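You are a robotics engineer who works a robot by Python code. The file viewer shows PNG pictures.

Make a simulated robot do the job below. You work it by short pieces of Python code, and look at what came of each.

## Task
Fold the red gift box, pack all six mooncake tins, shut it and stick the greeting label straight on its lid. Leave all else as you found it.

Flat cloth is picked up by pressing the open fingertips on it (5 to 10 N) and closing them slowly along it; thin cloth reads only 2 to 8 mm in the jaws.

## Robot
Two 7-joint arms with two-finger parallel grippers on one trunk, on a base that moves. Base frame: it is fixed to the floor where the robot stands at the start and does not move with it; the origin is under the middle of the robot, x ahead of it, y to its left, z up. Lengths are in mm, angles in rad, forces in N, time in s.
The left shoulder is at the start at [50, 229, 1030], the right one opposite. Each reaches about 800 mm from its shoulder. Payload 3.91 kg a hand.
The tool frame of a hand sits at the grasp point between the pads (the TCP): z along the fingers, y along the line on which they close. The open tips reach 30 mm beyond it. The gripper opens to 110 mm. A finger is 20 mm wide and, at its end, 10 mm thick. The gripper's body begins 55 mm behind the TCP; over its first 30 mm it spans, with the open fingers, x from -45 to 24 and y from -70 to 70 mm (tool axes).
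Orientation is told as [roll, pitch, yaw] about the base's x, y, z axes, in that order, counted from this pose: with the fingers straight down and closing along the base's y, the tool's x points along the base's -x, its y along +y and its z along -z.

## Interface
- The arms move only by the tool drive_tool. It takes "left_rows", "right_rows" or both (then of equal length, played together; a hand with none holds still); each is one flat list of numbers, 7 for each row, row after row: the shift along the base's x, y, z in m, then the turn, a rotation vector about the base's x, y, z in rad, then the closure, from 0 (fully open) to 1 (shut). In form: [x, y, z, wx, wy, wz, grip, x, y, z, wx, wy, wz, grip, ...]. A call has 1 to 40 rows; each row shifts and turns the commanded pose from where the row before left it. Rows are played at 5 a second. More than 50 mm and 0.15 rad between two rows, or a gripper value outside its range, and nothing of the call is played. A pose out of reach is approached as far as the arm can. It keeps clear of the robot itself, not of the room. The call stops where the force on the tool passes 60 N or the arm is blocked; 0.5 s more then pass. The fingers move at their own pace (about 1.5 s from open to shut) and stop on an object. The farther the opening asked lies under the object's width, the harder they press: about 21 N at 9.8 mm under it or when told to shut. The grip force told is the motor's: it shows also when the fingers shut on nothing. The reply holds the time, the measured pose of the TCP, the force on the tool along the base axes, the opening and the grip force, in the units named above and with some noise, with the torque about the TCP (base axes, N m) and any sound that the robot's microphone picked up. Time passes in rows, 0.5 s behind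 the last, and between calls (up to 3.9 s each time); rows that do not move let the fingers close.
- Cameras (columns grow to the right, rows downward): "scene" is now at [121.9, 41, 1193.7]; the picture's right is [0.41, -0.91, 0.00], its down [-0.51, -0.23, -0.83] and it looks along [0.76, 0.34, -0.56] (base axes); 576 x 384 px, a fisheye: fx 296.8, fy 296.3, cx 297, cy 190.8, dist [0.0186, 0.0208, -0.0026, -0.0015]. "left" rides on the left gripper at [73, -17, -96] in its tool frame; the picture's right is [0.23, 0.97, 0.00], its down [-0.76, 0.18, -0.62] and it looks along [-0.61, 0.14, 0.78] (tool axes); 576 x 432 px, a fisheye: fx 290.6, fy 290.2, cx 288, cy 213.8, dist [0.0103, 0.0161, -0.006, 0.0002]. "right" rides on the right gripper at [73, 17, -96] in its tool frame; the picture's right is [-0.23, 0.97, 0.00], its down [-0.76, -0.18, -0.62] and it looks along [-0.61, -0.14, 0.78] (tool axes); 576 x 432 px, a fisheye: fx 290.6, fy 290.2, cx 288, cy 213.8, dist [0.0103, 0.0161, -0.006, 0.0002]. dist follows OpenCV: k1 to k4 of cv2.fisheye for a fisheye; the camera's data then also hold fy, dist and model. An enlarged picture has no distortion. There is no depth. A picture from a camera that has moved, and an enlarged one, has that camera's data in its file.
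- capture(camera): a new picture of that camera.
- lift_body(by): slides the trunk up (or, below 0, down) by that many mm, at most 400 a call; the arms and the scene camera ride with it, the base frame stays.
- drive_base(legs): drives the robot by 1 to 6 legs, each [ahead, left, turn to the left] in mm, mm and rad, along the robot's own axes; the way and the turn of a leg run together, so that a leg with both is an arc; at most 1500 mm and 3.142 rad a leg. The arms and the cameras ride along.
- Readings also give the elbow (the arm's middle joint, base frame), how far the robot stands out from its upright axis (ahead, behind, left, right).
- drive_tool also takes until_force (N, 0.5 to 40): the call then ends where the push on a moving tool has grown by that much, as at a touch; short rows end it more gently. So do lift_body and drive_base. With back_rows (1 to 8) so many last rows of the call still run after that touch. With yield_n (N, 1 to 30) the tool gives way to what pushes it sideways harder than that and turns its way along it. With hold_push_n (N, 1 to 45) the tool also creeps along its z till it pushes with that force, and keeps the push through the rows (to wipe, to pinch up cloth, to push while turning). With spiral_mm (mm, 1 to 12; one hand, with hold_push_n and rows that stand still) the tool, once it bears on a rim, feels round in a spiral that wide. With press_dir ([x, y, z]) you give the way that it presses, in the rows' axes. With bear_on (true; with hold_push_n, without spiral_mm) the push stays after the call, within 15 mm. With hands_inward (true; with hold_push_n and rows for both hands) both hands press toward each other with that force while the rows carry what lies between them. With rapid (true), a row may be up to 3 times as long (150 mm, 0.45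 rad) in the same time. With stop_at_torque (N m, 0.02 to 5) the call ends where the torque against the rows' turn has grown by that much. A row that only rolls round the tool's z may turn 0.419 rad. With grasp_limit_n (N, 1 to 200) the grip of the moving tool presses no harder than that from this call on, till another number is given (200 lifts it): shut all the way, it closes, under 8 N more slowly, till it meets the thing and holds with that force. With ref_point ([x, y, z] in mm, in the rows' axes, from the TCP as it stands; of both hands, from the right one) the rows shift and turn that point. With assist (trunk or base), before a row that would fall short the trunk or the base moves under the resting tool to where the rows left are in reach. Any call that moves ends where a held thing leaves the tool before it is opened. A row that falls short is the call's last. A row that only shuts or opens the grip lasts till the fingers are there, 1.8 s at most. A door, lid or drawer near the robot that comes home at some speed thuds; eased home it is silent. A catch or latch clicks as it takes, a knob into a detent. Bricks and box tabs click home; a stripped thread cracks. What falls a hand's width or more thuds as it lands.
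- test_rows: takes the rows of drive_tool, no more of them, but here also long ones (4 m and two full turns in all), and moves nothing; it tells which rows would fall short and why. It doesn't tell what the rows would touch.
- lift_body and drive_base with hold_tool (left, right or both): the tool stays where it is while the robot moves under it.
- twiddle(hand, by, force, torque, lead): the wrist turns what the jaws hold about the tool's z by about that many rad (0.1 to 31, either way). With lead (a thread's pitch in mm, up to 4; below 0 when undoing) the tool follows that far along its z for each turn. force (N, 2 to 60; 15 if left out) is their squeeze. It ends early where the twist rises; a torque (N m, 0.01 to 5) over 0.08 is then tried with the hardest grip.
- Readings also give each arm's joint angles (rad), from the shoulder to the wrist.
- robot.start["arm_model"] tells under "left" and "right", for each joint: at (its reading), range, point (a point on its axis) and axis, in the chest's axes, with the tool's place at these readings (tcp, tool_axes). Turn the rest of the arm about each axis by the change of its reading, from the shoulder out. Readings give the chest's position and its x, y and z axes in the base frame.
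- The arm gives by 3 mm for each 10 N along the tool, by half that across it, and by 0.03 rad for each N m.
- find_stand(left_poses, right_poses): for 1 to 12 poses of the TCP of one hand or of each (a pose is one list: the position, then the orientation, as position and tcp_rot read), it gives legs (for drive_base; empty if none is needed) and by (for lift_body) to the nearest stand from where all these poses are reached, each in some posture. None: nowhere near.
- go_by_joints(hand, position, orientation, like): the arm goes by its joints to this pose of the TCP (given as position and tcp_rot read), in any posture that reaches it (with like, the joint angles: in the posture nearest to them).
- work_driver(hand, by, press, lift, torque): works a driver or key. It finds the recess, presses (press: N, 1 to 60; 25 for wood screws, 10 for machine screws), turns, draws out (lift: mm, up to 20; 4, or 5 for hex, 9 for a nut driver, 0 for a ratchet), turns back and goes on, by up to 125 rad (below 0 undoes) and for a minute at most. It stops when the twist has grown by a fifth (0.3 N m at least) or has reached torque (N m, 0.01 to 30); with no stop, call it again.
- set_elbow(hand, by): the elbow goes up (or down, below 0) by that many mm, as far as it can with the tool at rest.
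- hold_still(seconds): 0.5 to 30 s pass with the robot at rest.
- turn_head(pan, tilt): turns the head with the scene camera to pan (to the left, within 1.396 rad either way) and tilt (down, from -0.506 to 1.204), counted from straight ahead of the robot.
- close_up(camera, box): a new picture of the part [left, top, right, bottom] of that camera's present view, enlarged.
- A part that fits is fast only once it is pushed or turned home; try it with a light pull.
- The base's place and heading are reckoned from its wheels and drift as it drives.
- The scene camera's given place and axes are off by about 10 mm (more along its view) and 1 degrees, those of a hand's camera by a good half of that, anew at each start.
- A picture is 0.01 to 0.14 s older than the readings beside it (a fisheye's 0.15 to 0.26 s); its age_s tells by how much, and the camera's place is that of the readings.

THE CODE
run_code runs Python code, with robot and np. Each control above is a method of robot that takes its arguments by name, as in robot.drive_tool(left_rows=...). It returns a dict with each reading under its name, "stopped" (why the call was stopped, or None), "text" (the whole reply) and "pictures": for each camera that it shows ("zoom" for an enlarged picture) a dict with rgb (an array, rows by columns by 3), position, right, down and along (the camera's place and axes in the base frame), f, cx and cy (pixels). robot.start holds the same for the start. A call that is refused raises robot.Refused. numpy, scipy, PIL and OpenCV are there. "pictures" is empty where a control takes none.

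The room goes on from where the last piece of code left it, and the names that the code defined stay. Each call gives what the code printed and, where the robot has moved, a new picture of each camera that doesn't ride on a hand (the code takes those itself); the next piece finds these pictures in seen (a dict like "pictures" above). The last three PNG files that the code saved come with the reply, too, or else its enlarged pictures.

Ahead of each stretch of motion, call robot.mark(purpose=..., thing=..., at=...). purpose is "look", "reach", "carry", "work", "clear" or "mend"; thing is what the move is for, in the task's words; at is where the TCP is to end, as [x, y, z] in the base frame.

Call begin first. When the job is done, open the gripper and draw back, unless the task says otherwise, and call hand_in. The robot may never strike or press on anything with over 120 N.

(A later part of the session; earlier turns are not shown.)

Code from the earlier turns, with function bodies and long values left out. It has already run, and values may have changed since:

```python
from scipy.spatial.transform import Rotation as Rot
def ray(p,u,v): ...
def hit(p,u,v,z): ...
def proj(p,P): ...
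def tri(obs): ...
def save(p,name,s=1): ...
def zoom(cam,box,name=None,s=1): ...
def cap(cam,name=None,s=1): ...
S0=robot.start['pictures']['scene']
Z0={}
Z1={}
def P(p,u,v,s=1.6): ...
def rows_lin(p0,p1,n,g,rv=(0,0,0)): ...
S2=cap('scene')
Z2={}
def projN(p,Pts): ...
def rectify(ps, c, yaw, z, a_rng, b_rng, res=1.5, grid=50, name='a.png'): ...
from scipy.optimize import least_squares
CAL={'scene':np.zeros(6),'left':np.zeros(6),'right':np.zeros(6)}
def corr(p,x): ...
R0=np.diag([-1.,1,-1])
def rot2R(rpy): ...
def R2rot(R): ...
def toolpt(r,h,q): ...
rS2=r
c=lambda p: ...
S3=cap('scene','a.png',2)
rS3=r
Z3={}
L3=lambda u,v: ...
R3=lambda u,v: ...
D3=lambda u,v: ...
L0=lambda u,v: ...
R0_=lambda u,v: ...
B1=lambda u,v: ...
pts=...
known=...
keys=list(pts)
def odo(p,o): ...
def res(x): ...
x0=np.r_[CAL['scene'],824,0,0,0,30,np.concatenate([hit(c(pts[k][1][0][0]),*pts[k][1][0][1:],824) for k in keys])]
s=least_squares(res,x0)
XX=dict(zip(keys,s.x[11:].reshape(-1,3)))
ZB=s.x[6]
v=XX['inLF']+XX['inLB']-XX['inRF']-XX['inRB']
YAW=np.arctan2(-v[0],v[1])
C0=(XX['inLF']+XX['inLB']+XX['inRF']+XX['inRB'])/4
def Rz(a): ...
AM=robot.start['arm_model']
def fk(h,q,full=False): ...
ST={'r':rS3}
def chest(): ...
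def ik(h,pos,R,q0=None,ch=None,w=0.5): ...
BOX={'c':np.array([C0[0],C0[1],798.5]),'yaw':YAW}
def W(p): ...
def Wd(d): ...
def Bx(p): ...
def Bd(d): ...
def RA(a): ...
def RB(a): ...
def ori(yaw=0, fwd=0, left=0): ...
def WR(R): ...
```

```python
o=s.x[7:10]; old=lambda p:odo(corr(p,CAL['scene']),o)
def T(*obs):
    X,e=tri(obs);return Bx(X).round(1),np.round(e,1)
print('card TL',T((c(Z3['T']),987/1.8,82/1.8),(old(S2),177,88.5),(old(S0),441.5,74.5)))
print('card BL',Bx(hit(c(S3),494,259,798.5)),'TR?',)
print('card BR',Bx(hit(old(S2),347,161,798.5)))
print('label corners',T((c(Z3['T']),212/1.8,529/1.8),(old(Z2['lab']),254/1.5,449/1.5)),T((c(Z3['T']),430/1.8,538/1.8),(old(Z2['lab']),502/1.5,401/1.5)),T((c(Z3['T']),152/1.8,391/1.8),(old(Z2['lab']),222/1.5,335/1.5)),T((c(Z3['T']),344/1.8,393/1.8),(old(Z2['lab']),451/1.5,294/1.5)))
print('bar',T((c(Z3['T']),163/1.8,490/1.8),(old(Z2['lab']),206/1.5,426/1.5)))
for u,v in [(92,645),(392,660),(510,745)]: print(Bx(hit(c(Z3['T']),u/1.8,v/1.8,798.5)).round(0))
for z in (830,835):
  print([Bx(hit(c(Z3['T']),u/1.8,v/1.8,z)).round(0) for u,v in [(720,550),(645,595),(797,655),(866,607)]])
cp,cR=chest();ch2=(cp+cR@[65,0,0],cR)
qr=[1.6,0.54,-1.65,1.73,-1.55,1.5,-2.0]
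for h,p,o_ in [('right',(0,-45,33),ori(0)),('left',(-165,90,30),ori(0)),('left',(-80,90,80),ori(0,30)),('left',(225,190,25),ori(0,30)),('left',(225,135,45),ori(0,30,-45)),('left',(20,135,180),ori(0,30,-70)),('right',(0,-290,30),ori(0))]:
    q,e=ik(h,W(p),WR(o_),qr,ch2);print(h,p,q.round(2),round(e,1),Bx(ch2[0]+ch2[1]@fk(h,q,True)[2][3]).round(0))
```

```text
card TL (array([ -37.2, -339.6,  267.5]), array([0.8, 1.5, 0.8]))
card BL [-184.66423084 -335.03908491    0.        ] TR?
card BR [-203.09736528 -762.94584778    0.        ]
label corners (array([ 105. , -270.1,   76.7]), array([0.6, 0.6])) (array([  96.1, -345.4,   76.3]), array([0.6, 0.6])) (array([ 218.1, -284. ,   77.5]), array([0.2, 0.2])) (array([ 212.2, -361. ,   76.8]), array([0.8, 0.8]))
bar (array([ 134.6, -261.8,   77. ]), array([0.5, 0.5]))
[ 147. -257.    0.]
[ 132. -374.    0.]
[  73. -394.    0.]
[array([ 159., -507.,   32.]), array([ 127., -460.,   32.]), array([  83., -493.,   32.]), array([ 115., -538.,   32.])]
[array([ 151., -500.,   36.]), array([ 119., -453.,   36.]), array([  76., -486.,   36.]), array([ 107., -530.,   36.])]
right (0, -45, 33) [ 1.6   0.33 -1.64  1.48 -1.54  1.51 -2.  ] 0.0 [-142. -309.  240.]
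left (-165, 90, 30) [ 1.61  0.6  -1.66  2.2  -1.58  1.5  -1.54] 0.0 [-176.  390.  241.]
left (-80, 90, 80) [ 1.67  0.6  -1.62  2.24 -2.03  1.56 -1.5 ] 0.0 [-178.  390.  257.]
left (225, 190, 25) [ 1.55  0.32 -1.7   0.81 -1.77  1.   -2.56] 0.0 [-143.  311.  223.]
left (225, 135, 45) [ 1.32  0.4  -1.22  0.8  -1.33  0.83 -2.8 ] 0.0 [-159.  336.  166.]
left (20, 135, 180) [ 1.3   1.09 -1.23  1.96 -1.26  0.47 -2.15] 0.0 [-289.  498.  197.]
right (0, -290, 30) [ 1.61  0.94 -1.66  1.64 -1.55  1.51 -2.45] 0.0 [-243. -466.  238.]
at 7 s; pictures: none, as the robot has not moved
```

```python
from scipy.spatial.transform import Slerp
from scipy.interpolate import PchipInterpolator
GR={'left':0.0,'right':0.0}
def upd(r,show=True):
    ST['r']=r
    if show:
        print('t',r['time_s'],'stopped:',r['stopped'])
        for h in('left','right'):
            if h+'_position' in r:
                p,R=pose(h)
                print(' ',h,'tcp',p.round(1),'tip',(p+R@[0,0,30]).round(1),'z',R[:,2].round(2),'F',Bd(r[h+'_wrist_force']).round(1),'w',r[h+'_grip_width'],'gF',r[h+'_gripper_force'],'q',np.round(r[h+'_joint angles'],2),'elb',Bx(r[h+'_elbow']).round(0))
        std=('time_s','left_','right_','trunk travel','robot x','stands out','chest ','head pan')
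        for l in r['text'].split('\n'):
            if not l.startswith(std): print('  >',l)
    return r
def pose(h):
    r=ST['r'];return Bx(r[h+'_position']),Rz(-BOX['yaw'])@rot2R(r[h+'_tcp_rot'])
def tipp(p,R,off=(0,0,30)): return np.array(p,float)-R@np.array(off,float)
def sample(start,wps,n=None,v=35,w=0.12,ease=True,smooth=True):
    # wps: (pos,R,grip) in the box frame; returns a list of poses, one a row
    Ps=np.array([start[0]]+[np.array(x[0],float) for x in wps]);Rs=[start[1]]
    for x in wps: Rs.append(Rs[-1] if x[1] is None else x[1])
    Gs=[start[2]]
    for x in wps: Gs.append(Gs[-1] if len(x)<3 or x[2] is None else x[2])
    Rs=Rot.from_matrix(np.array(Rs))
    seg=[max(np.linalg.norm(Ps[i+1]-Ps[i])/v,(Rs[i+1]*Rs[i].inv()).magnitude()/w,1e-3) for i in range(len(wps))]
    t=np.r_[0,np.cumsum(seg)];T_=t[-1]
    if n is None: n=int(np.ceil(T_+(1.2 if ease else -1e-6)))
    n=max(n,1)
    sp=np.ones(n)
    if ease and n>=4: sp[0]=sp[-1]=0.5
    u=np.clip(np.cumsum(sp)/sp.sum()*T_,0,T_)
    pp=PchipInterpolator(t,Ps)(u) if smooth and len(wps)>1 else np.stack([np.interp(u,t,Ps[:,i]) for i in range(3)],1)
    return list(zip(pp,Slerp(t,Rs)(u).as_matrix(),np.interp(u,t,Gs)))
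def torows(start,poses):
    rows=[];p0,R0_=start[0],start[1]
    for p,R,g in poses:
        rows+=[*(Wd(np.array(p)-p0)/1000),*Wd(Rot.from_matrix(R@R0_.T).as_rotvec()),float(np.clip(g,0,1))];p0,R0_=np.array(p),R
    return [float(x) for x in rows]
def cur(h): return (*pose(h),GR[h])
def plan(L=None,R=None,n=None,hold=0,**k):
    d={h:w for h,w in(('left',L),('right',R)) if w}
    if n is None: n=max(len(sample(cur(h),w,**k)) for h,w in d.items())
    out={};ps={}
    for h,w in d.items():
        ps[h]=sample(cur(h),w,n=n,**k);ps[h]+=[ps[h][-1]]*hold;out[h+'_rows']=torows(cur(h),ps[h])
    return out,ps
def test(L=None,R=None,**k):
    rows,ps=plan(L,R,**k);print(len(list(ps.values())[0]),'rows:',robot.test_rows(**rows)['text']);return ps
PK=('n','v','w','ease','smooth','hold')
def go(L=None,R=None,show=True,**k):
    rows,ps=plan(L,R,**{a:b for a,b in k.items() if a in PK})
    r=robot.drive_tool(**rows,**{a:b for a,b in k.items() if a not in PK})
    for h in ps: GR[h]=float(ps[h][-1][2])
    return upd(r,show)
def rel(h,d,n=1,g=None,rv=(0,0,0),hold=0,show=True,**k):
    g=GR[h] if g is None else g
    rows=[float(x) for i in range(n) for x in [*(Wd(d)/1000/n),*(Wd(rv)/n),g]]+[0,0,0,0,0,0,g]*hold
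    GR[h]=g
    return upd(robot.drive_tool(**{h+'_rows':rows},**k),show)
def mark(pu,th,p): robot.mark(purpose=pu,thing=th,at=[float(x) for x in W(p).round(0)])
def G(wd): return float(np.clip(1-wd/110,0,1))
mark('reach','red gift box',(0,-45,33))
r=upd(robot.drive_base(legs=[[0,120,0]]))
print(r['robot x, y, heading'],Bx(r['chest position']))
S4=cap('scene')
_=rectify([c(S4),c(zoom('scene',[200,110,480,290]))],BOX['c'],BOX['yaw'],ZB,(-280,400),(-400,420),res=1.3,name='a.png')
test(R=[((-120,-110,170),ori(0)),((0,-45,50),ori(0))]);
```

```text
t 9.2 stopped: None
  left tcp [-264.6  416.6  241.3] tip [-264.6  416.6  211.3] z [ 0. -0. -1.] F [ 0.1  0.1 -0.5] w 110.2 gF 0.0 q [ 0.    2.11  0.5   2.16 -0.85  1.63 -2.38] elb [-492.  613.  403.]
  right tcp [-259.6 -170.9  240.7] tip [-259.6 -171.   210.7] z [ 0. -0. -1.] F [-0.1  0.2  0. ] w 109.8 gF 0.0 q [ 2.06  1.24 -1.37  2.15 -1.03  2.02 -2.09] elb [-404. -394.  294.]
[256.2, 296.5, 0.27] [-559.20408979  122.61873094  231.9       ]
12 rows: every row is in reach
at 9 s; pictures: scene, a.png
```

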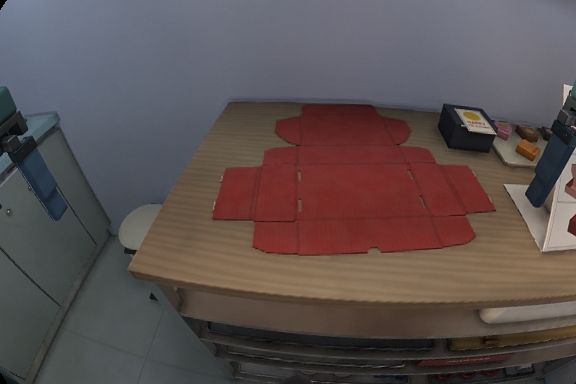

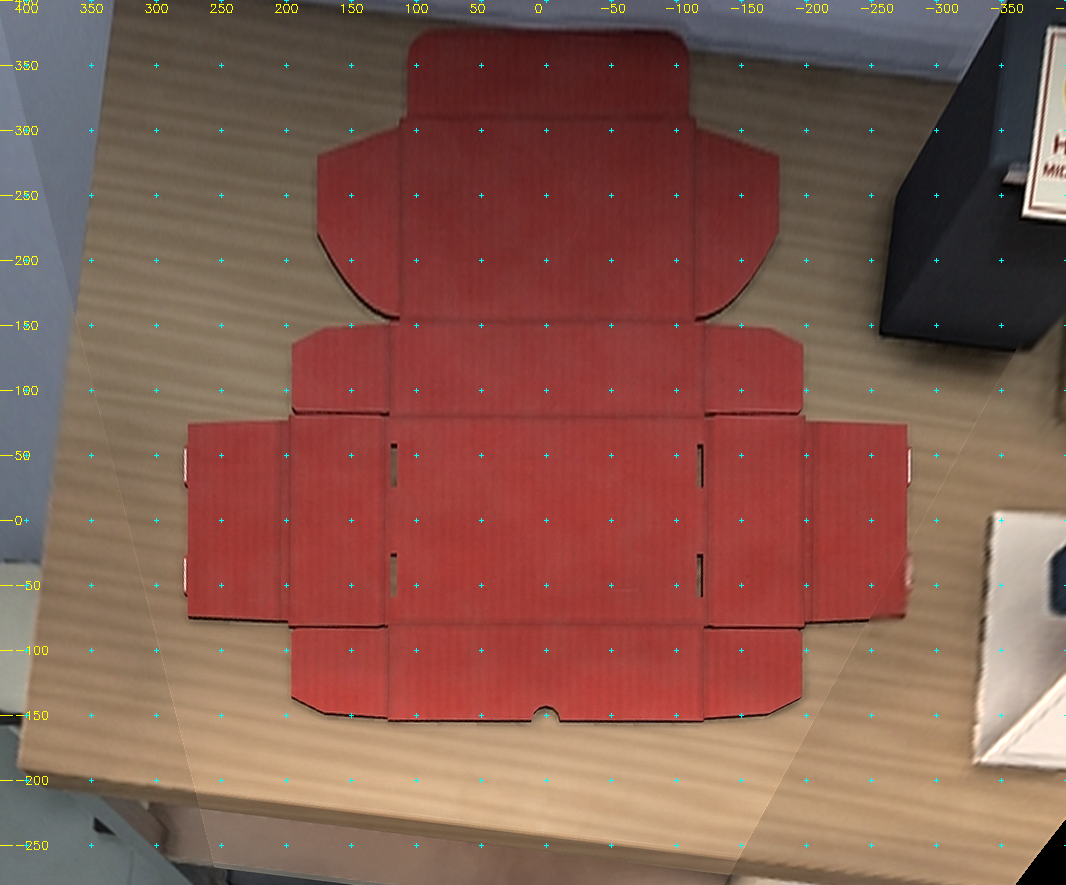

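```python
go(R=[((-120,-110,170),ori(0)),((0,-45,48),ori(0))])
HR1=cap('right','a.png',1.5)
r=rel('right',(0,0,-24),n=6,until_force=5)
```

```text
t 12.0 stopped: None
  left tcp [-264.6  416.9  241.3] tip [-264.6  416.9  211.3] z [ 0. -0. -1.] F [ 0.8  0.2 -0.3] w 110.2 gF 0.1 q [ 0.    2.11  0.5   2.17 -0.85  1.63 -2.38] elb [-493.  614.  402.]
  right tcp [ -0.1 -45.3  47.6] tip [ -0.1 -45.3  17.6] z [-0. -0. -1.] F [-1.  -0.3 -0.5] w 109.8 gF 0.0 q [ 1.61  0.51 -1.63  1.28 -1.52  1.55 -2.37] elb [-227. -240.  242.]
  > right joints allow a turn about the tool's z of: [5.411, -0.524]
t 13.7 stopped: stopped in row 6 (right hand): the force on the tool changed by as much as was asked; the commanded pose now lies on the row's line, as far along as the tool got
  left tcp [-264.7  417.   241.3] tip [-264.7  416.9  211.3] z [ 0. -0. -1.] F [ 0.6 -0.4 -0.8] w 110.2 gF 0.1 q [ 0.    2.11  0.5   2.17 -0.85  1.63 -2.38] elb [-493.  614.  402.]
  right tcp [  0.9 -44.1  34.5] tip [  0.9 -44.1   4.5] z [ 0. -0. -1.] F [-0.7  0.1  0.2] w 109.8 gF 0.0 q [ 1.59  0.51 -1.63  1.28 -1.54  1.53 -2.37] elb [-227. -239.  237.]
  > right joints allow a turn about the tool's z of: [5.411, -0.524]
  > stopped in row 6 (right hand): the force on the tool changed by as much as was asked; the commanded pose now lies on the row's line, as far along as the tool got
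at 14 s; pictures: scene, a.png
```

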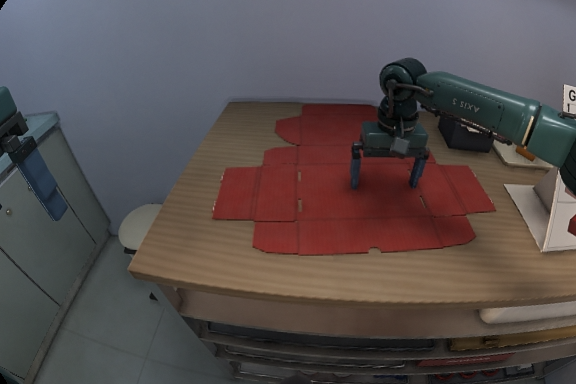

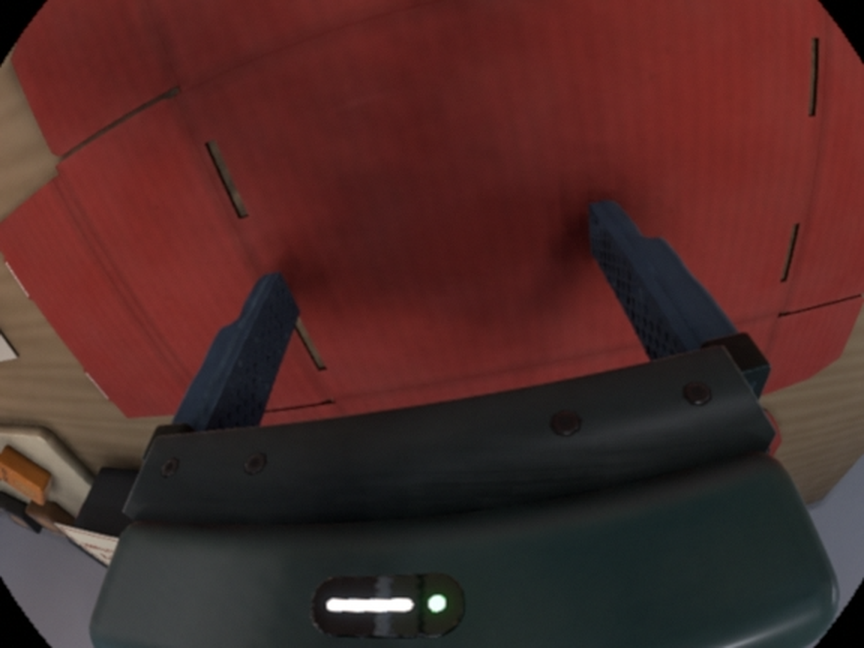

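```python
mark('carry','red gift box',(-85,90,33))
p0,R_=pose('right')
ps=sample(cur('right'),[(p0+[-86,134,0],None)],v=20)
rows=[0,0,0,0,0,0,0]*3+torows(cur('right'),ps)
r=upd(robot.drive_tool(right_rows=rows,hold_push_n=12,bear_on=True))
S5=cap('scene')
_=rectify([c(S5),c(zoom('scene',[120,110,460,310]))],BOX['c'],BOX['yaw'],ZB,(-300,320),(-250,480),res=1.4,name='a.png')
```

```text
t 16.6 stopped: None
  left tcp [-265.8  418.3  241.7] tip [-265.7  418.3  211.7] z [ 0. -0. -1.] F [ 0.9 -0.7 -0.6] w 110.2 gF 0.1 q [ 0.    2.11  0.5   2.17 -0.85  1.63 -2.38] elb [-493.  614.  402.]
  right tcp [-84.4  88.   33.8] tip [-84.2  88.    3.8] z [ 0.01  0.   -1.  ] F [ 2.4 -4.  13.8] w 109.7 gF 0.1 q [ 1.59  0.32 -1.62  1.54 -1.56  1.53 -1.93] elb [-207. -185.  237.]
  > right joints allow a turn about the tool's z of: [4.887, -1.047]
at 17 s; pictures: scene, a.png
```

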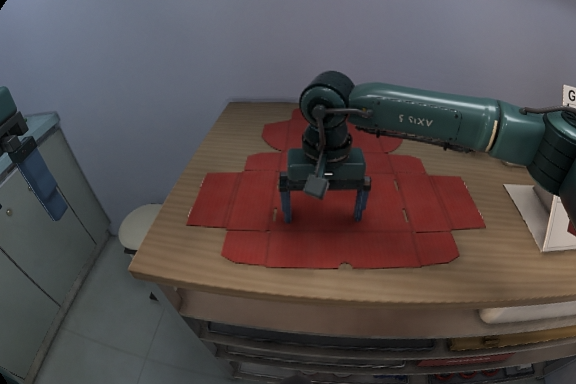

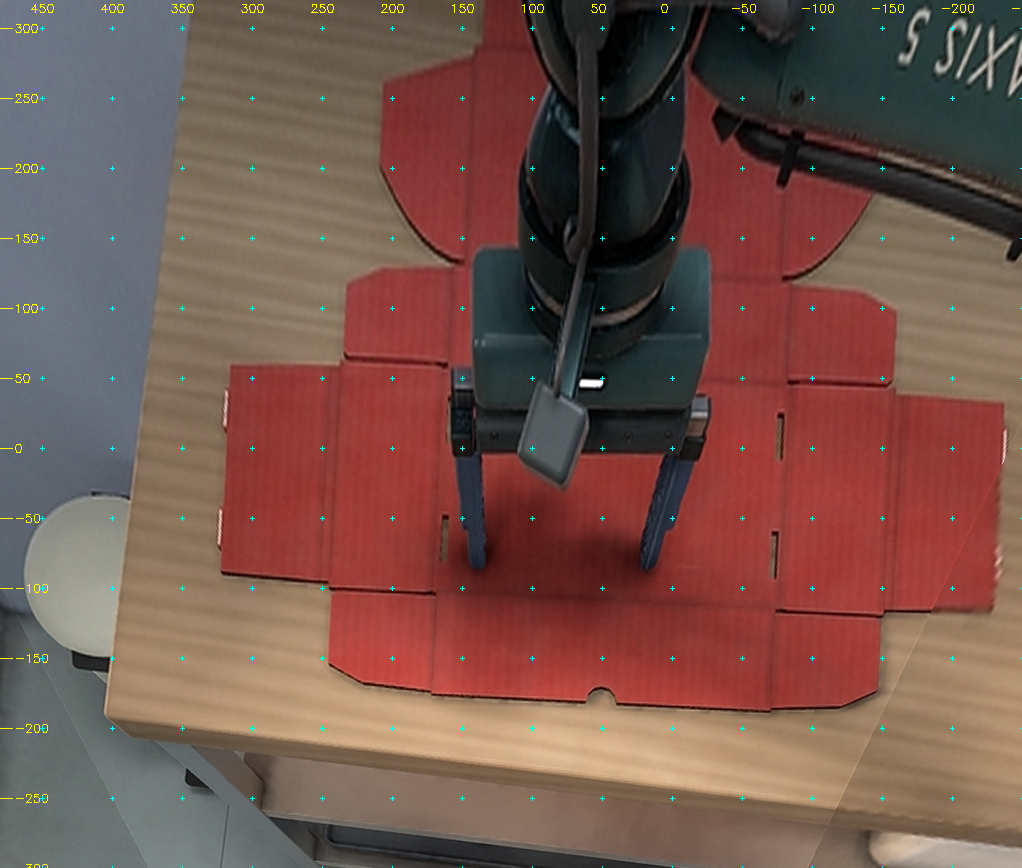

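```python
S5=cap('scene');print(S5['age_s'])
Z5=zoom('scene',[170,110,490,300])
_=rectify([c(S5),c(Z5)],BOX['c'],BOX['yaw'],ZB,(-300,320),(-250,480),res=1.4,name='a.png')
zz=zoom('scene',[270,160,390,240],'b.png',1.5)
for y in(-55,55):
    for x in(-10,10): print(proj(c(zz),toolpt(ST['r'],'right',[x,y,30]))*1.5)
```

```text
0.24
[553.52389727 543.47342292]
[565.08924415 604.35305481]
[111.8469924  552.88593145]
[110.31290017 613.94928216]
at 17 s; pictures: a.png, b.png
```

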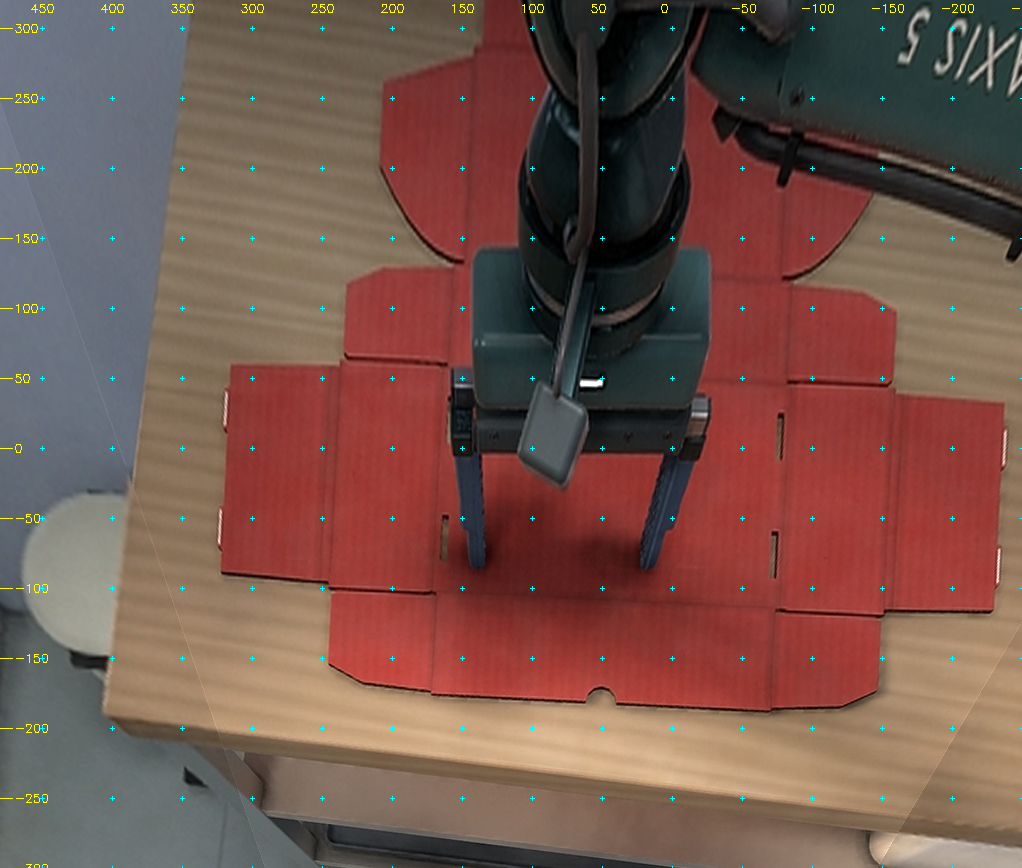

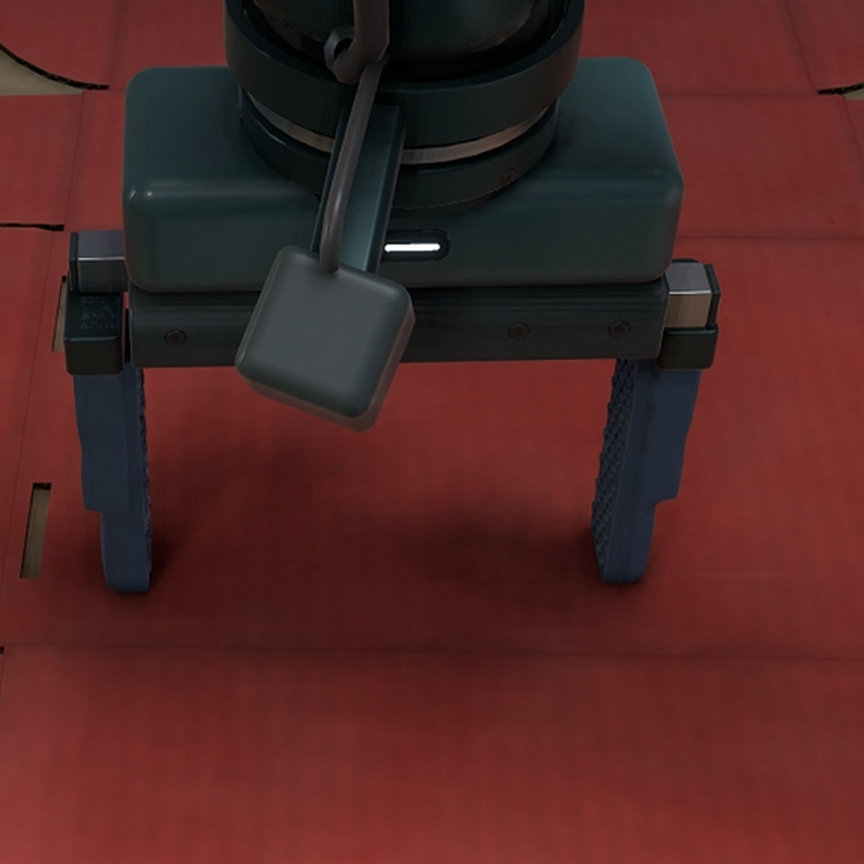

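```python
r=upd(robot.hold_still(seconds=0.5))
S5=cap('scene');print(S5['age_s'])
Z5=zoom('scene',[170,110,490,300])
_=rectify([c(S5),c(Z5)],BOX['c'],BOX['yaw'],ZB,(-300,320),(-250,480),res=1.4,name='a.png')
zz=zoom('scene',[260,160,380,240],'b.png',1.5)
for y in(-55,55):
    for x in(-10,10): print(proj(c(zz),toolpt(ST['r'],'right',[x,y,30]))*1.5)
HR2=cap('right','c.png',1.5)
```

```text
t 17.1 stopped: None
  left tcp [-265.7  418.2  241.8] tip [-265.6  418.1  211.8] z [ 0. -0. -1.] F [ 0.1  0.4 -0.5] w 110.2 gF 0.1 q [ 0.    2.11  0.5   2.17 -0.85  1.63 -2.38] elb [-493.  614.  402.]
  right tcp [-84.5  88.   33.7] tip [-84.3  88.    3.7] z [ 0.01 -0.   -1.  ] F [ 3.8 -4.3 13.9] w 109.7 gF 0.1 q [ 1.59  0.32 -1.62  1.54 -1.56  1.52 -1.93] elb [-207. -185.  237.]
0.248
[628.37519592 545.88659493]
[639.84476464 607.21738686]
[183.74624169 554.70288499]
[182.02587913 616.17763622]
at 17 s; pictures: scene, a.png, b.png, c.png
```

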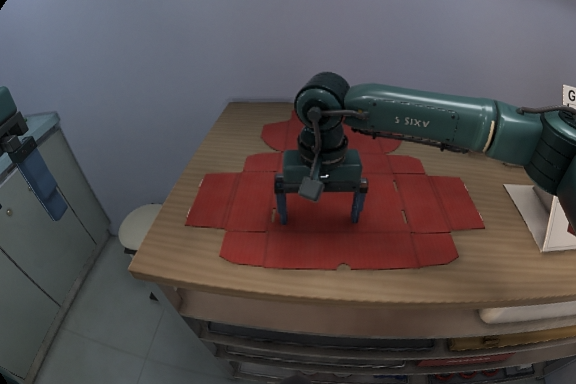

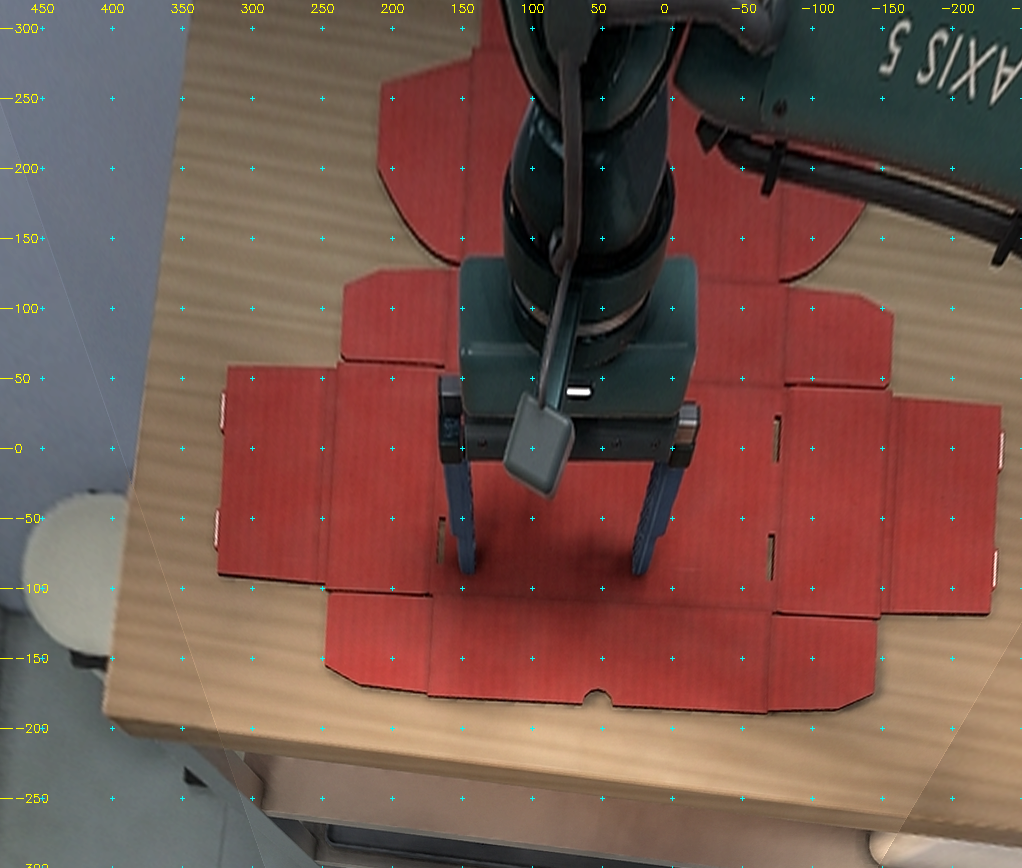

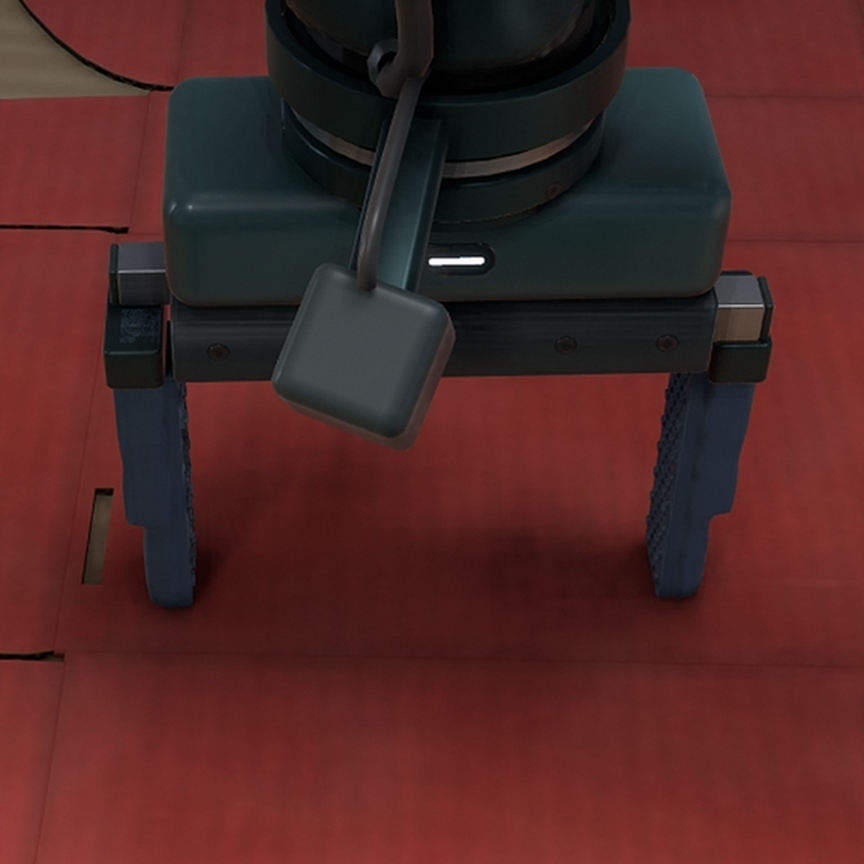

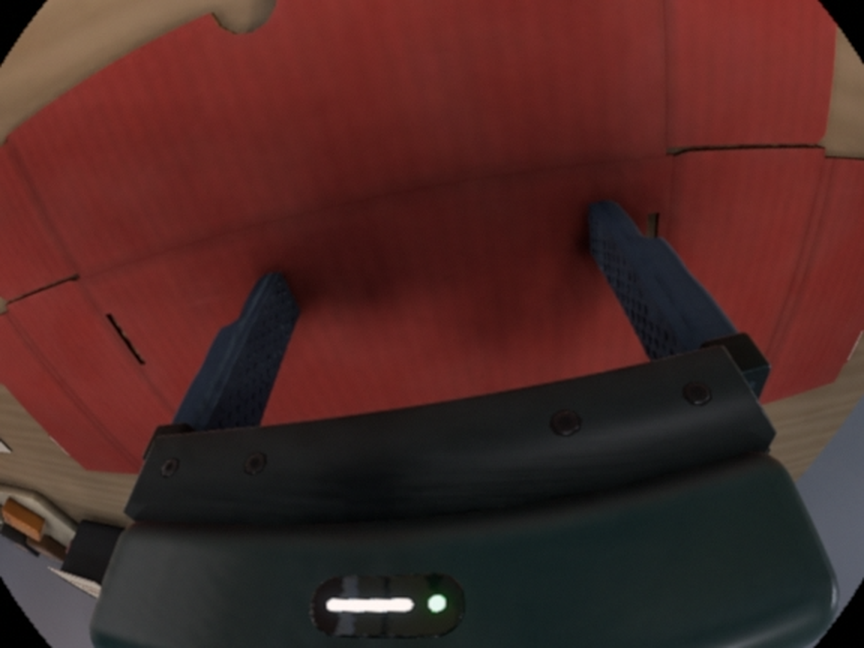

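```python
FR0=dict(BOX)   # first box frame, kept for the card, tray and dispenser
BOX={'c':W((-29.5,44.6,0)),'yaw':BOX['yaw']-0.05}
mark('reach','red gift box',(0,-50,34))
p0,_=pose('right');print(p0)
go(R=[((-55,-50,50),ori(0))],v=25,show=False)
r=upd(robot.drive_base(legs=[[55,0,0]]))
S6=cap('scene')
_=rectify([c(S6),c(zoom('scene',[160,110,510,330]))],BOX['c'],BOX['yaw'],ZB,(-250,320),(-330,380),res=1.4,name='a.png')
qr=[1.6,0.54,-1.65,1.9,-1.55,1.5,-1.6]
for h,p,o_ in [('left',(-172,100,60),ori(0)),('left',(-80,100,80),ori(0,30)),('left',(225,190,25),ori(0,30)),('left',(225,135,45),ori(0,30,-45)),('left',(20,135,180),ori(0,30,-70)),('right',(0,-290,30),ori(0,30))]:
    q,e=ik(h,W(p),WR(o_),qr);print(h,p,q.round(2),round(e,1),Bx(chest()[0]+chest()[1]@fk(h,q,True)[2][3]).round(0))
```

```text
[-57.09073627  40.58440143  33.7       ]
t 21.9 stopped: stopped in leg 1: the robot was blocked (the scanner: something stands in the base's way); the commanded pose is now the measured one
  left tcp [-215.   363.3  241.9] tip [-215.   363.2  211.9] z [ 0. -0. -1.] F [-0.4  0.1 -0.2] w 110.2 gF 0.0 q [ 0.    2.11  0.5   2.17 -0.85  1.63 -2.38] elb [-451.  545.  400.]
  right tcp [-18.4 -46.3  44.4] tip [-18.5 -46.2  14.4] z [-0.01  0.   -1.  ] F [ 0.4 -0.2  1.2] w 110.1 gF 0.0 q [ 1.6   0.59 -1.61  1.7  -1.54  1.55 -1.98] elb [-154. -312.  238.]
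  > stops so far: 1
  > stopped in leg 1: the robot was blocked (the scanner: something stands in the base's way); the commanded pose is now the measured one
left (-172, 100, 60) [ 1.66  0.39 -1.6   2.1  -1.49  1.54 -1.49] 0.0 [-168.  401.  259.]
left (-80, 100, 80) [ 1.73  0.39 -1.68  2.11 -1.99  1.52 -1.44] 0.0 [-169.  399.  276.]
left (225, 190, 25) [ 1.54  0.08 -1.72  0.61 -1.73  1.   -2.58] 0.0 [-145.  307.  221.]
left (225, 135, 45) [ 1.35  0.2  -1.24  0.66 -1.36  0.81 -2.78] 0.0 [-156.  343.  170.]
left (20, 135, 180) [ 1.32  0.88 -1.25  1.93 -1.56  0.48 -1.86] 0.0 [-259.  522.  187.]
right (0, -290, 30) [ 1.58  1.37 -1.71  2.02 -2.    1.07 -2.32] 0.0 [-335. -468.  231.]
at 22 s; pictures: scene, a.png
```

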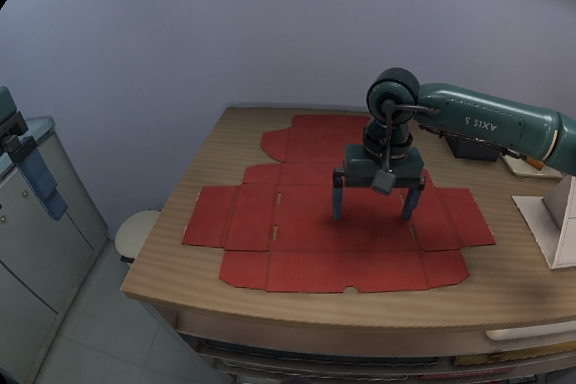

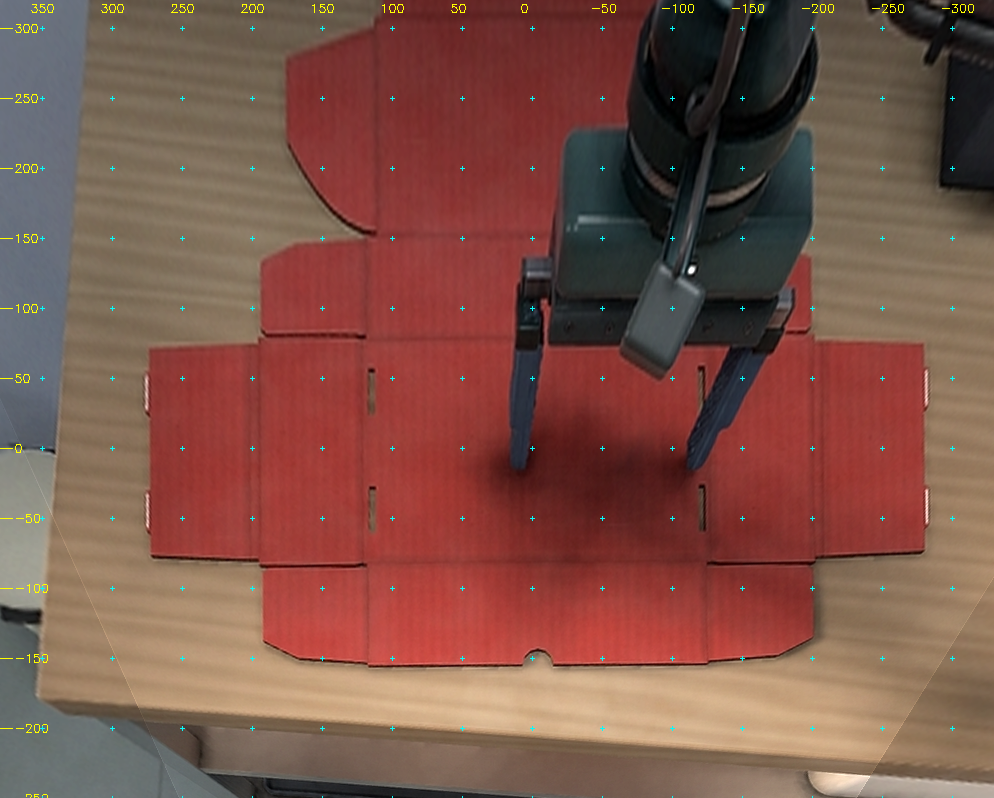

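```python
BOX['c']=W((-0.6,-3.7,0))
go(R=[((0,-50,39),ori(0))],n=2,show=False)
r=rel('right',(0,0,0),n=4,hold_push_n=22,bear_on=True)
mark('reach','red gift box front wall',(-175,110,30))
def gbj(h,p,R,like):
    q,e=ik(h,W(p),WR(R),like);print('like',q.round(2),round(e,1))
    return upd(robot.go_by_joints(hand=h,position=[float(x) for x in W(p)],orientation=[float(x) for x in R2rot(WR(R))],like=[float(x) for x in q]))
r=gbj('left',(-178,170,150),ori(0),qr)
```

```text
t 23.9 stopped: None
  left tcp [-215.3  366.8  241.1] tip [-215.2  366.7  211.1] z [ 0. -0. -1.] F [ 0.2 -0.5 -0.5] w 110.2 gF 0.1 q [ 0.    2.11  0.5   2.17 -0.85  1.62 -2.38] elb [-451.  549.  400.]
  right tcp [ -0.  -48.8  34.4] tip [  0.2 -48.8   4.4] z [ 0.01 -0.   -1.  ] F [-3.5 -2.9 23.9] w 110.1 gF 0.2 q [ 1.58  0.58 -1.61  1.63 -1.57  1.53 -2.04] elb [-154. -311.  236.]
  > right joints allow a turn about the tool's z of: [5.061, -0.873]
  > stops so far: 1
like [ 1.83  0.62 -1.44  2.17 -1.24  1.68 -1.62] 0.0
t 28.6 stopped: None
  left tcp [-178.6  170.2  150.6] tip [-178.5  170.2  120.6] z [ 0.  0. -1.] F [ 0.2 -0.5  0. ] w 110.2 gF 0.0 q [ 1.8   0.62 -1.41  2.17 -1.25  1.7  -1.6 ] elb [-207.  462.  292.]
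  right tcp [  0.1 -48.7  34.4] tip [  0.3 -48.7   4.4] z [ 0. -0. -1.] F [-2.9 -4.3 22.1] w 110.1 gF 0.0 q [ 1.58  0.58 -1.61  1.63 -1.57  1.53 -2.04] elb [-156. -309.  232.]
  > stops so far: 1
at 29 s; pictures: scene
```

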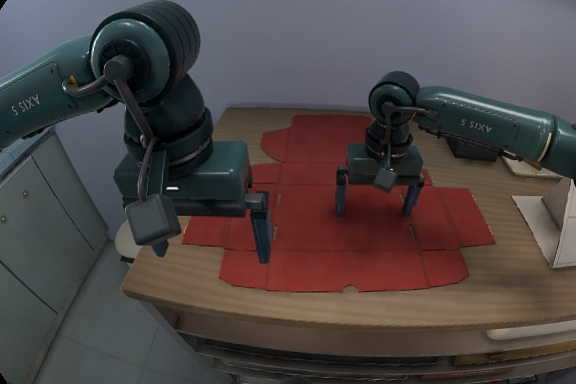

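```python
HL0=cap('left')
go(L=[((-171,105,70),ori(0),1),((-170,100,42),ori(0),1)],v=22,hold=1,show=False)
HL1=cap('left','a.png',1.5);rHL1=ST['r']
r=rel('left',(0,0,-14),n=7,until_force=2.5)
zz=zoom('scene',[200,220,340,330],'b.png',1.5)
```

```text
t 32.5 stopped: stopped in row 7 (left hand): the force on the tool changed by as much as was asked; the commanded pose now lies on the row's line, as far along as the tool got
  left tcp [-168.9  100.    31.7] tip [-168.9  100.1    1.7] z [ 0.  0. -1.] F [-1.  -0.1  1.6] w 0.0 gF 17.0 q [ 1.59  0.38 -1.62  2.08 -1.58  1.53 -1.49] elb [-162.  399.  236.]
  right tcp [  0.1 -48.7  34.4] tip [  0.3 -48.7   4.4] z [ 0.01 -0.   -1.  ] F [-3.3 -3.  21.9] w 110.1 gF 0.2 q [ 1.58  0.58 -1.61  1.63 -1.57  1.53 -2.04] elb [-156. -309.  232.]
  > left joints allow a turn about the tool's z of: [1.396, -4.363]
  > stops so far: 1
  > stopped in row 7 (left hand): the force on the tool changed by as much as was asked; the commanded pose now lies on the row's line, as far along as the tool got
at 33 s; pictures: scene, a.png, b.png
```

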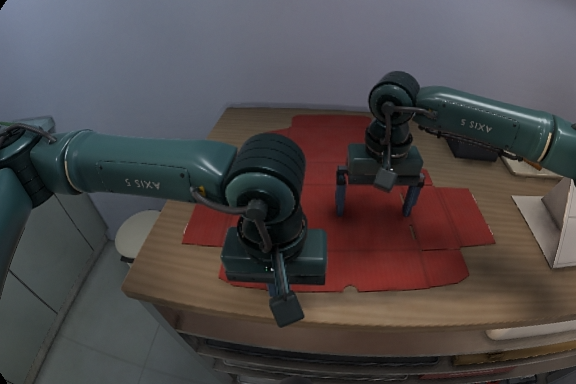

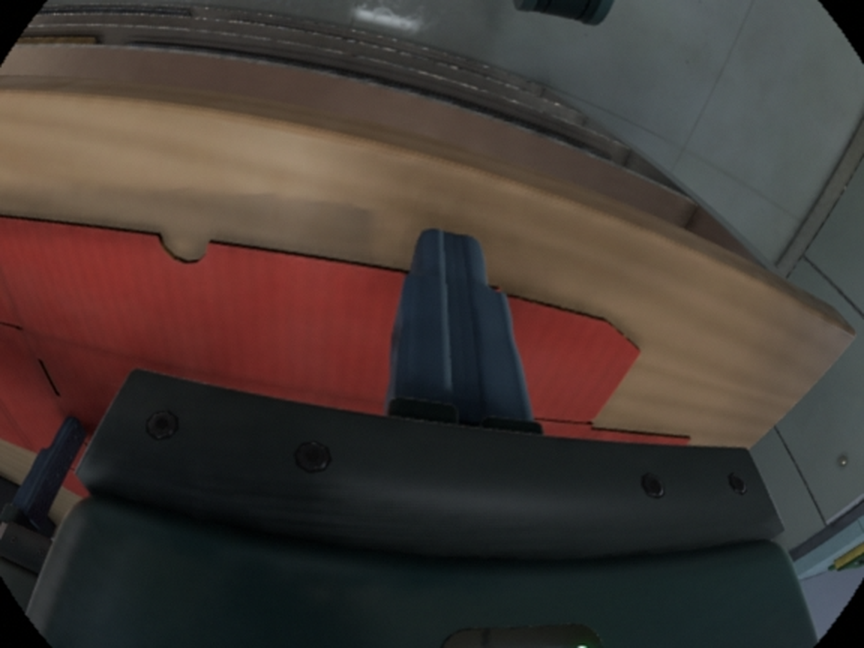

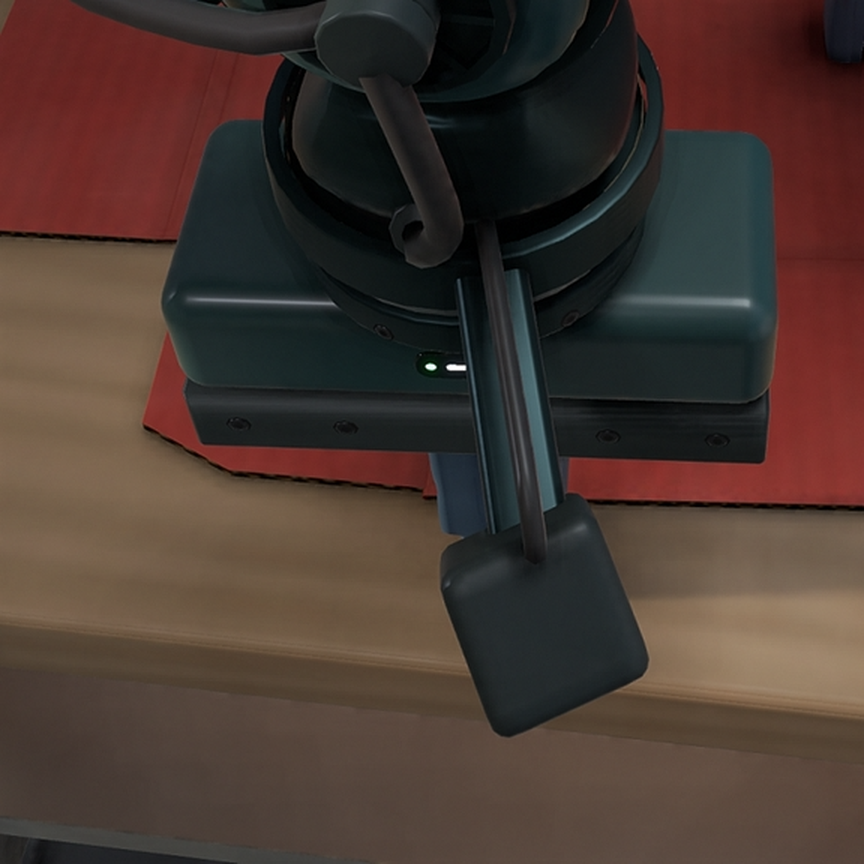

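```python
BOX['c'][2]=800.1
mark('work','red gift box front wall',(-135,100,85))
r=rel('left',(10,0,0),n=7,until_force=3)
```

```text
t 33.9 stopped: stopped in row 4 (left hand): the force on the tool changed by as much as was asked; the commanded pose now lies on the row's line, as far along as the tool got
  left tcp [-166.8   99.5   29.7] tip [-166.9   99.6   -0.3] z [-0.  0. -1.] F [-0.1 -0.5  1.2] w 0.0 gF 16.3 q [ 1.59  0.38 -1.62  2.07 -1.58  1.53 -1.51] elb [-163.  400.  233.]
  right tcp [  0.2 -48.7  32.8] tip [  0.4 -48.7   2.8] z [ 0.01 -0.   -1.  ] F [-2.9 -2.7 23.2] w 110.1 gF 0.1 q [ 1.58  0.58 -1.61  1.63 -1.57  1.53 -2.04] elb [-156. -309.  231.]
  > left joints allow a turn about the tool's z of: [1.396, -4.538]
  > stops so far: 1
  > stopped in row 4 (left hand): the force on the tool changed by as much as was asked; the commanded pose now lies on the row's line, as far along as the tool got
at 34 s; pictures: scene
```

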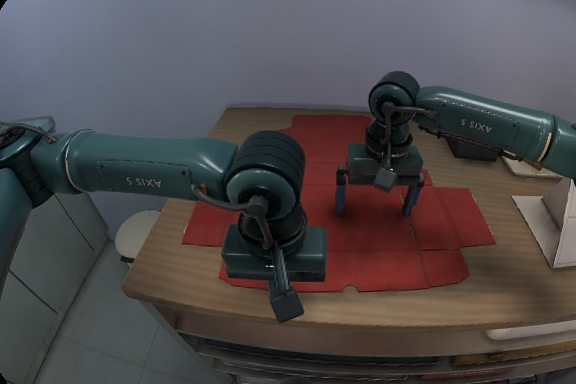

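```python
r=rel('left',(0,0,0.3),n=1,hold=5,hold_push_n=6,press_dir=[float(x) for x in Wd((1,0,0))],bear_on=True)
HL2=cap('left','a.png',1.5)
```

```text
t 35.3 stopped: None
  left tcp [-163.8  100.6   30. ] tip [-164.1  100.8    0. ] z [-0.01  0.01 -1.  ] F [-5.9  1.2  0.9] w 0.0 gF 16.9 q [ 1.58  0.38 -1.62  2.06 -1.57  1.53 -1.52] elb [-162.  398.  236.]
  right tcp [  0.5 -48.6  32.8] tip [  0.8 -48.6   2.8] z [ 0.01 -0.   -1.  ] F [-1.1 -3.1 20.7] w 110.0 gF 0.0 q [ 1.58  0.58 -1.61  1.63 -1.57  1.53 -2.04] elb [-156. -309.  231.]
  > left joints allow a turn about the tool's z of: [1.396, -4.538]
  > stops so far: 1
at 35 s; pictures: scene, a.png
```

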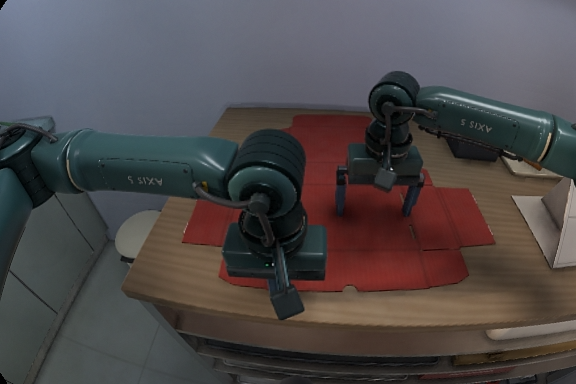

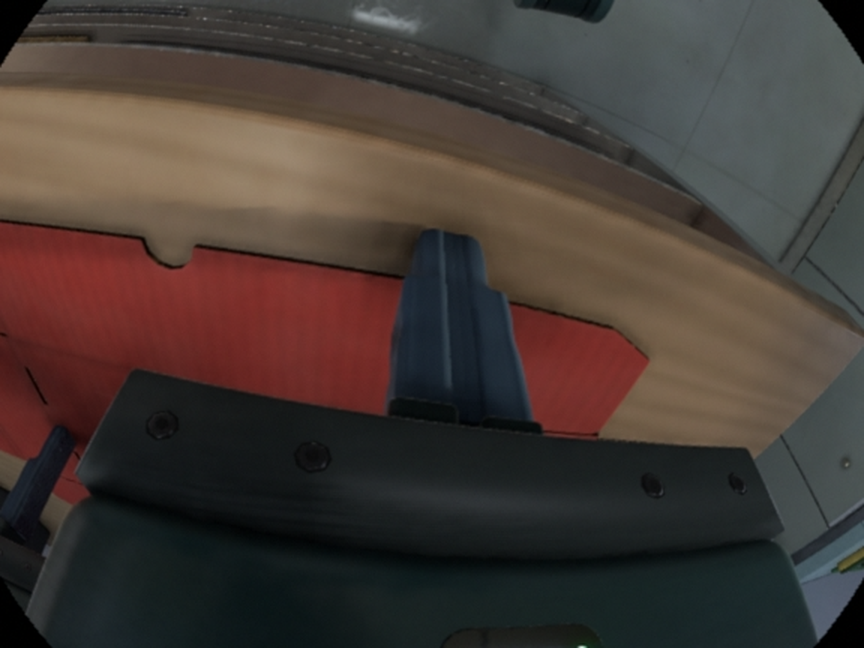

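```python
def arcrows(th0,th1,n,r,dirv,g,rv=(0,0,0),ease=True):
    # edge at radius r, rising from angle th0 to th1; dirv: level unit vector toward the hinge
    sp=np.ones(n)
    if ease: sp[0]=0.4;sp[1]=0.7;sp[-1]=0.6
    u=np.r_[0,np.cumsum(sp)/sp.sum()];t=np.radians(th0+(th1-th0)*u)
    Pp=-r*np.cos(t)[:,None]*np.array(dirv,float)+r*np.sin(t)[:,None]*np.array([0,0,1.])
    return [float(x) for i in range(n) for x in [*(Wd(Pp[i+1]-Pp[i])/1000),*(Wd(rv)*(u[i+1]-u[i])),g]]
rows=arcrows(0,45,11,74,(1,0,0),1)+[0,0,0,0,0,0,1]
r=upd(robot.drive_tool(left_rows=rows,hold_push_n=6,press_dir=[float(x) for x in Wd((1,0,0))],bear_on=True))
HL3=cap('left','a.png',1.5)
zz=zoom('scene',[200,190,480,330],'b.png',1.6)
```

```text
t 38.1 stopped: None
  left tcp [-125.9   99.1   82.5] tip [-125.9   99.2   52.5] z [-0.  0. -1.] F [-0.1 -0.3 -0.1] w 0.0 gF 16.8 q [ 1.66  0.37 -1.53  1.92 -1.46  1.61 -1.64] elb [-162.  397.  259.]
  right tcp [  0.3 -49.2  32.3] tip [  0.5 -49.2   2.3] z [ 0.01 -0.   -1.  ] F [-1.  -3.2 22.2] w 110.0 gF 0.0 q [ 1.58  0.58 -1.61  1.63 -1.57  1.53 -2.04] elb [-156. -309.  231.]
  > left joints allow a turn about the tool's z of: [1.222, -4.712]
  > stops so far: 1
at 38 s; pictures: scene, a.png, b.png
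```

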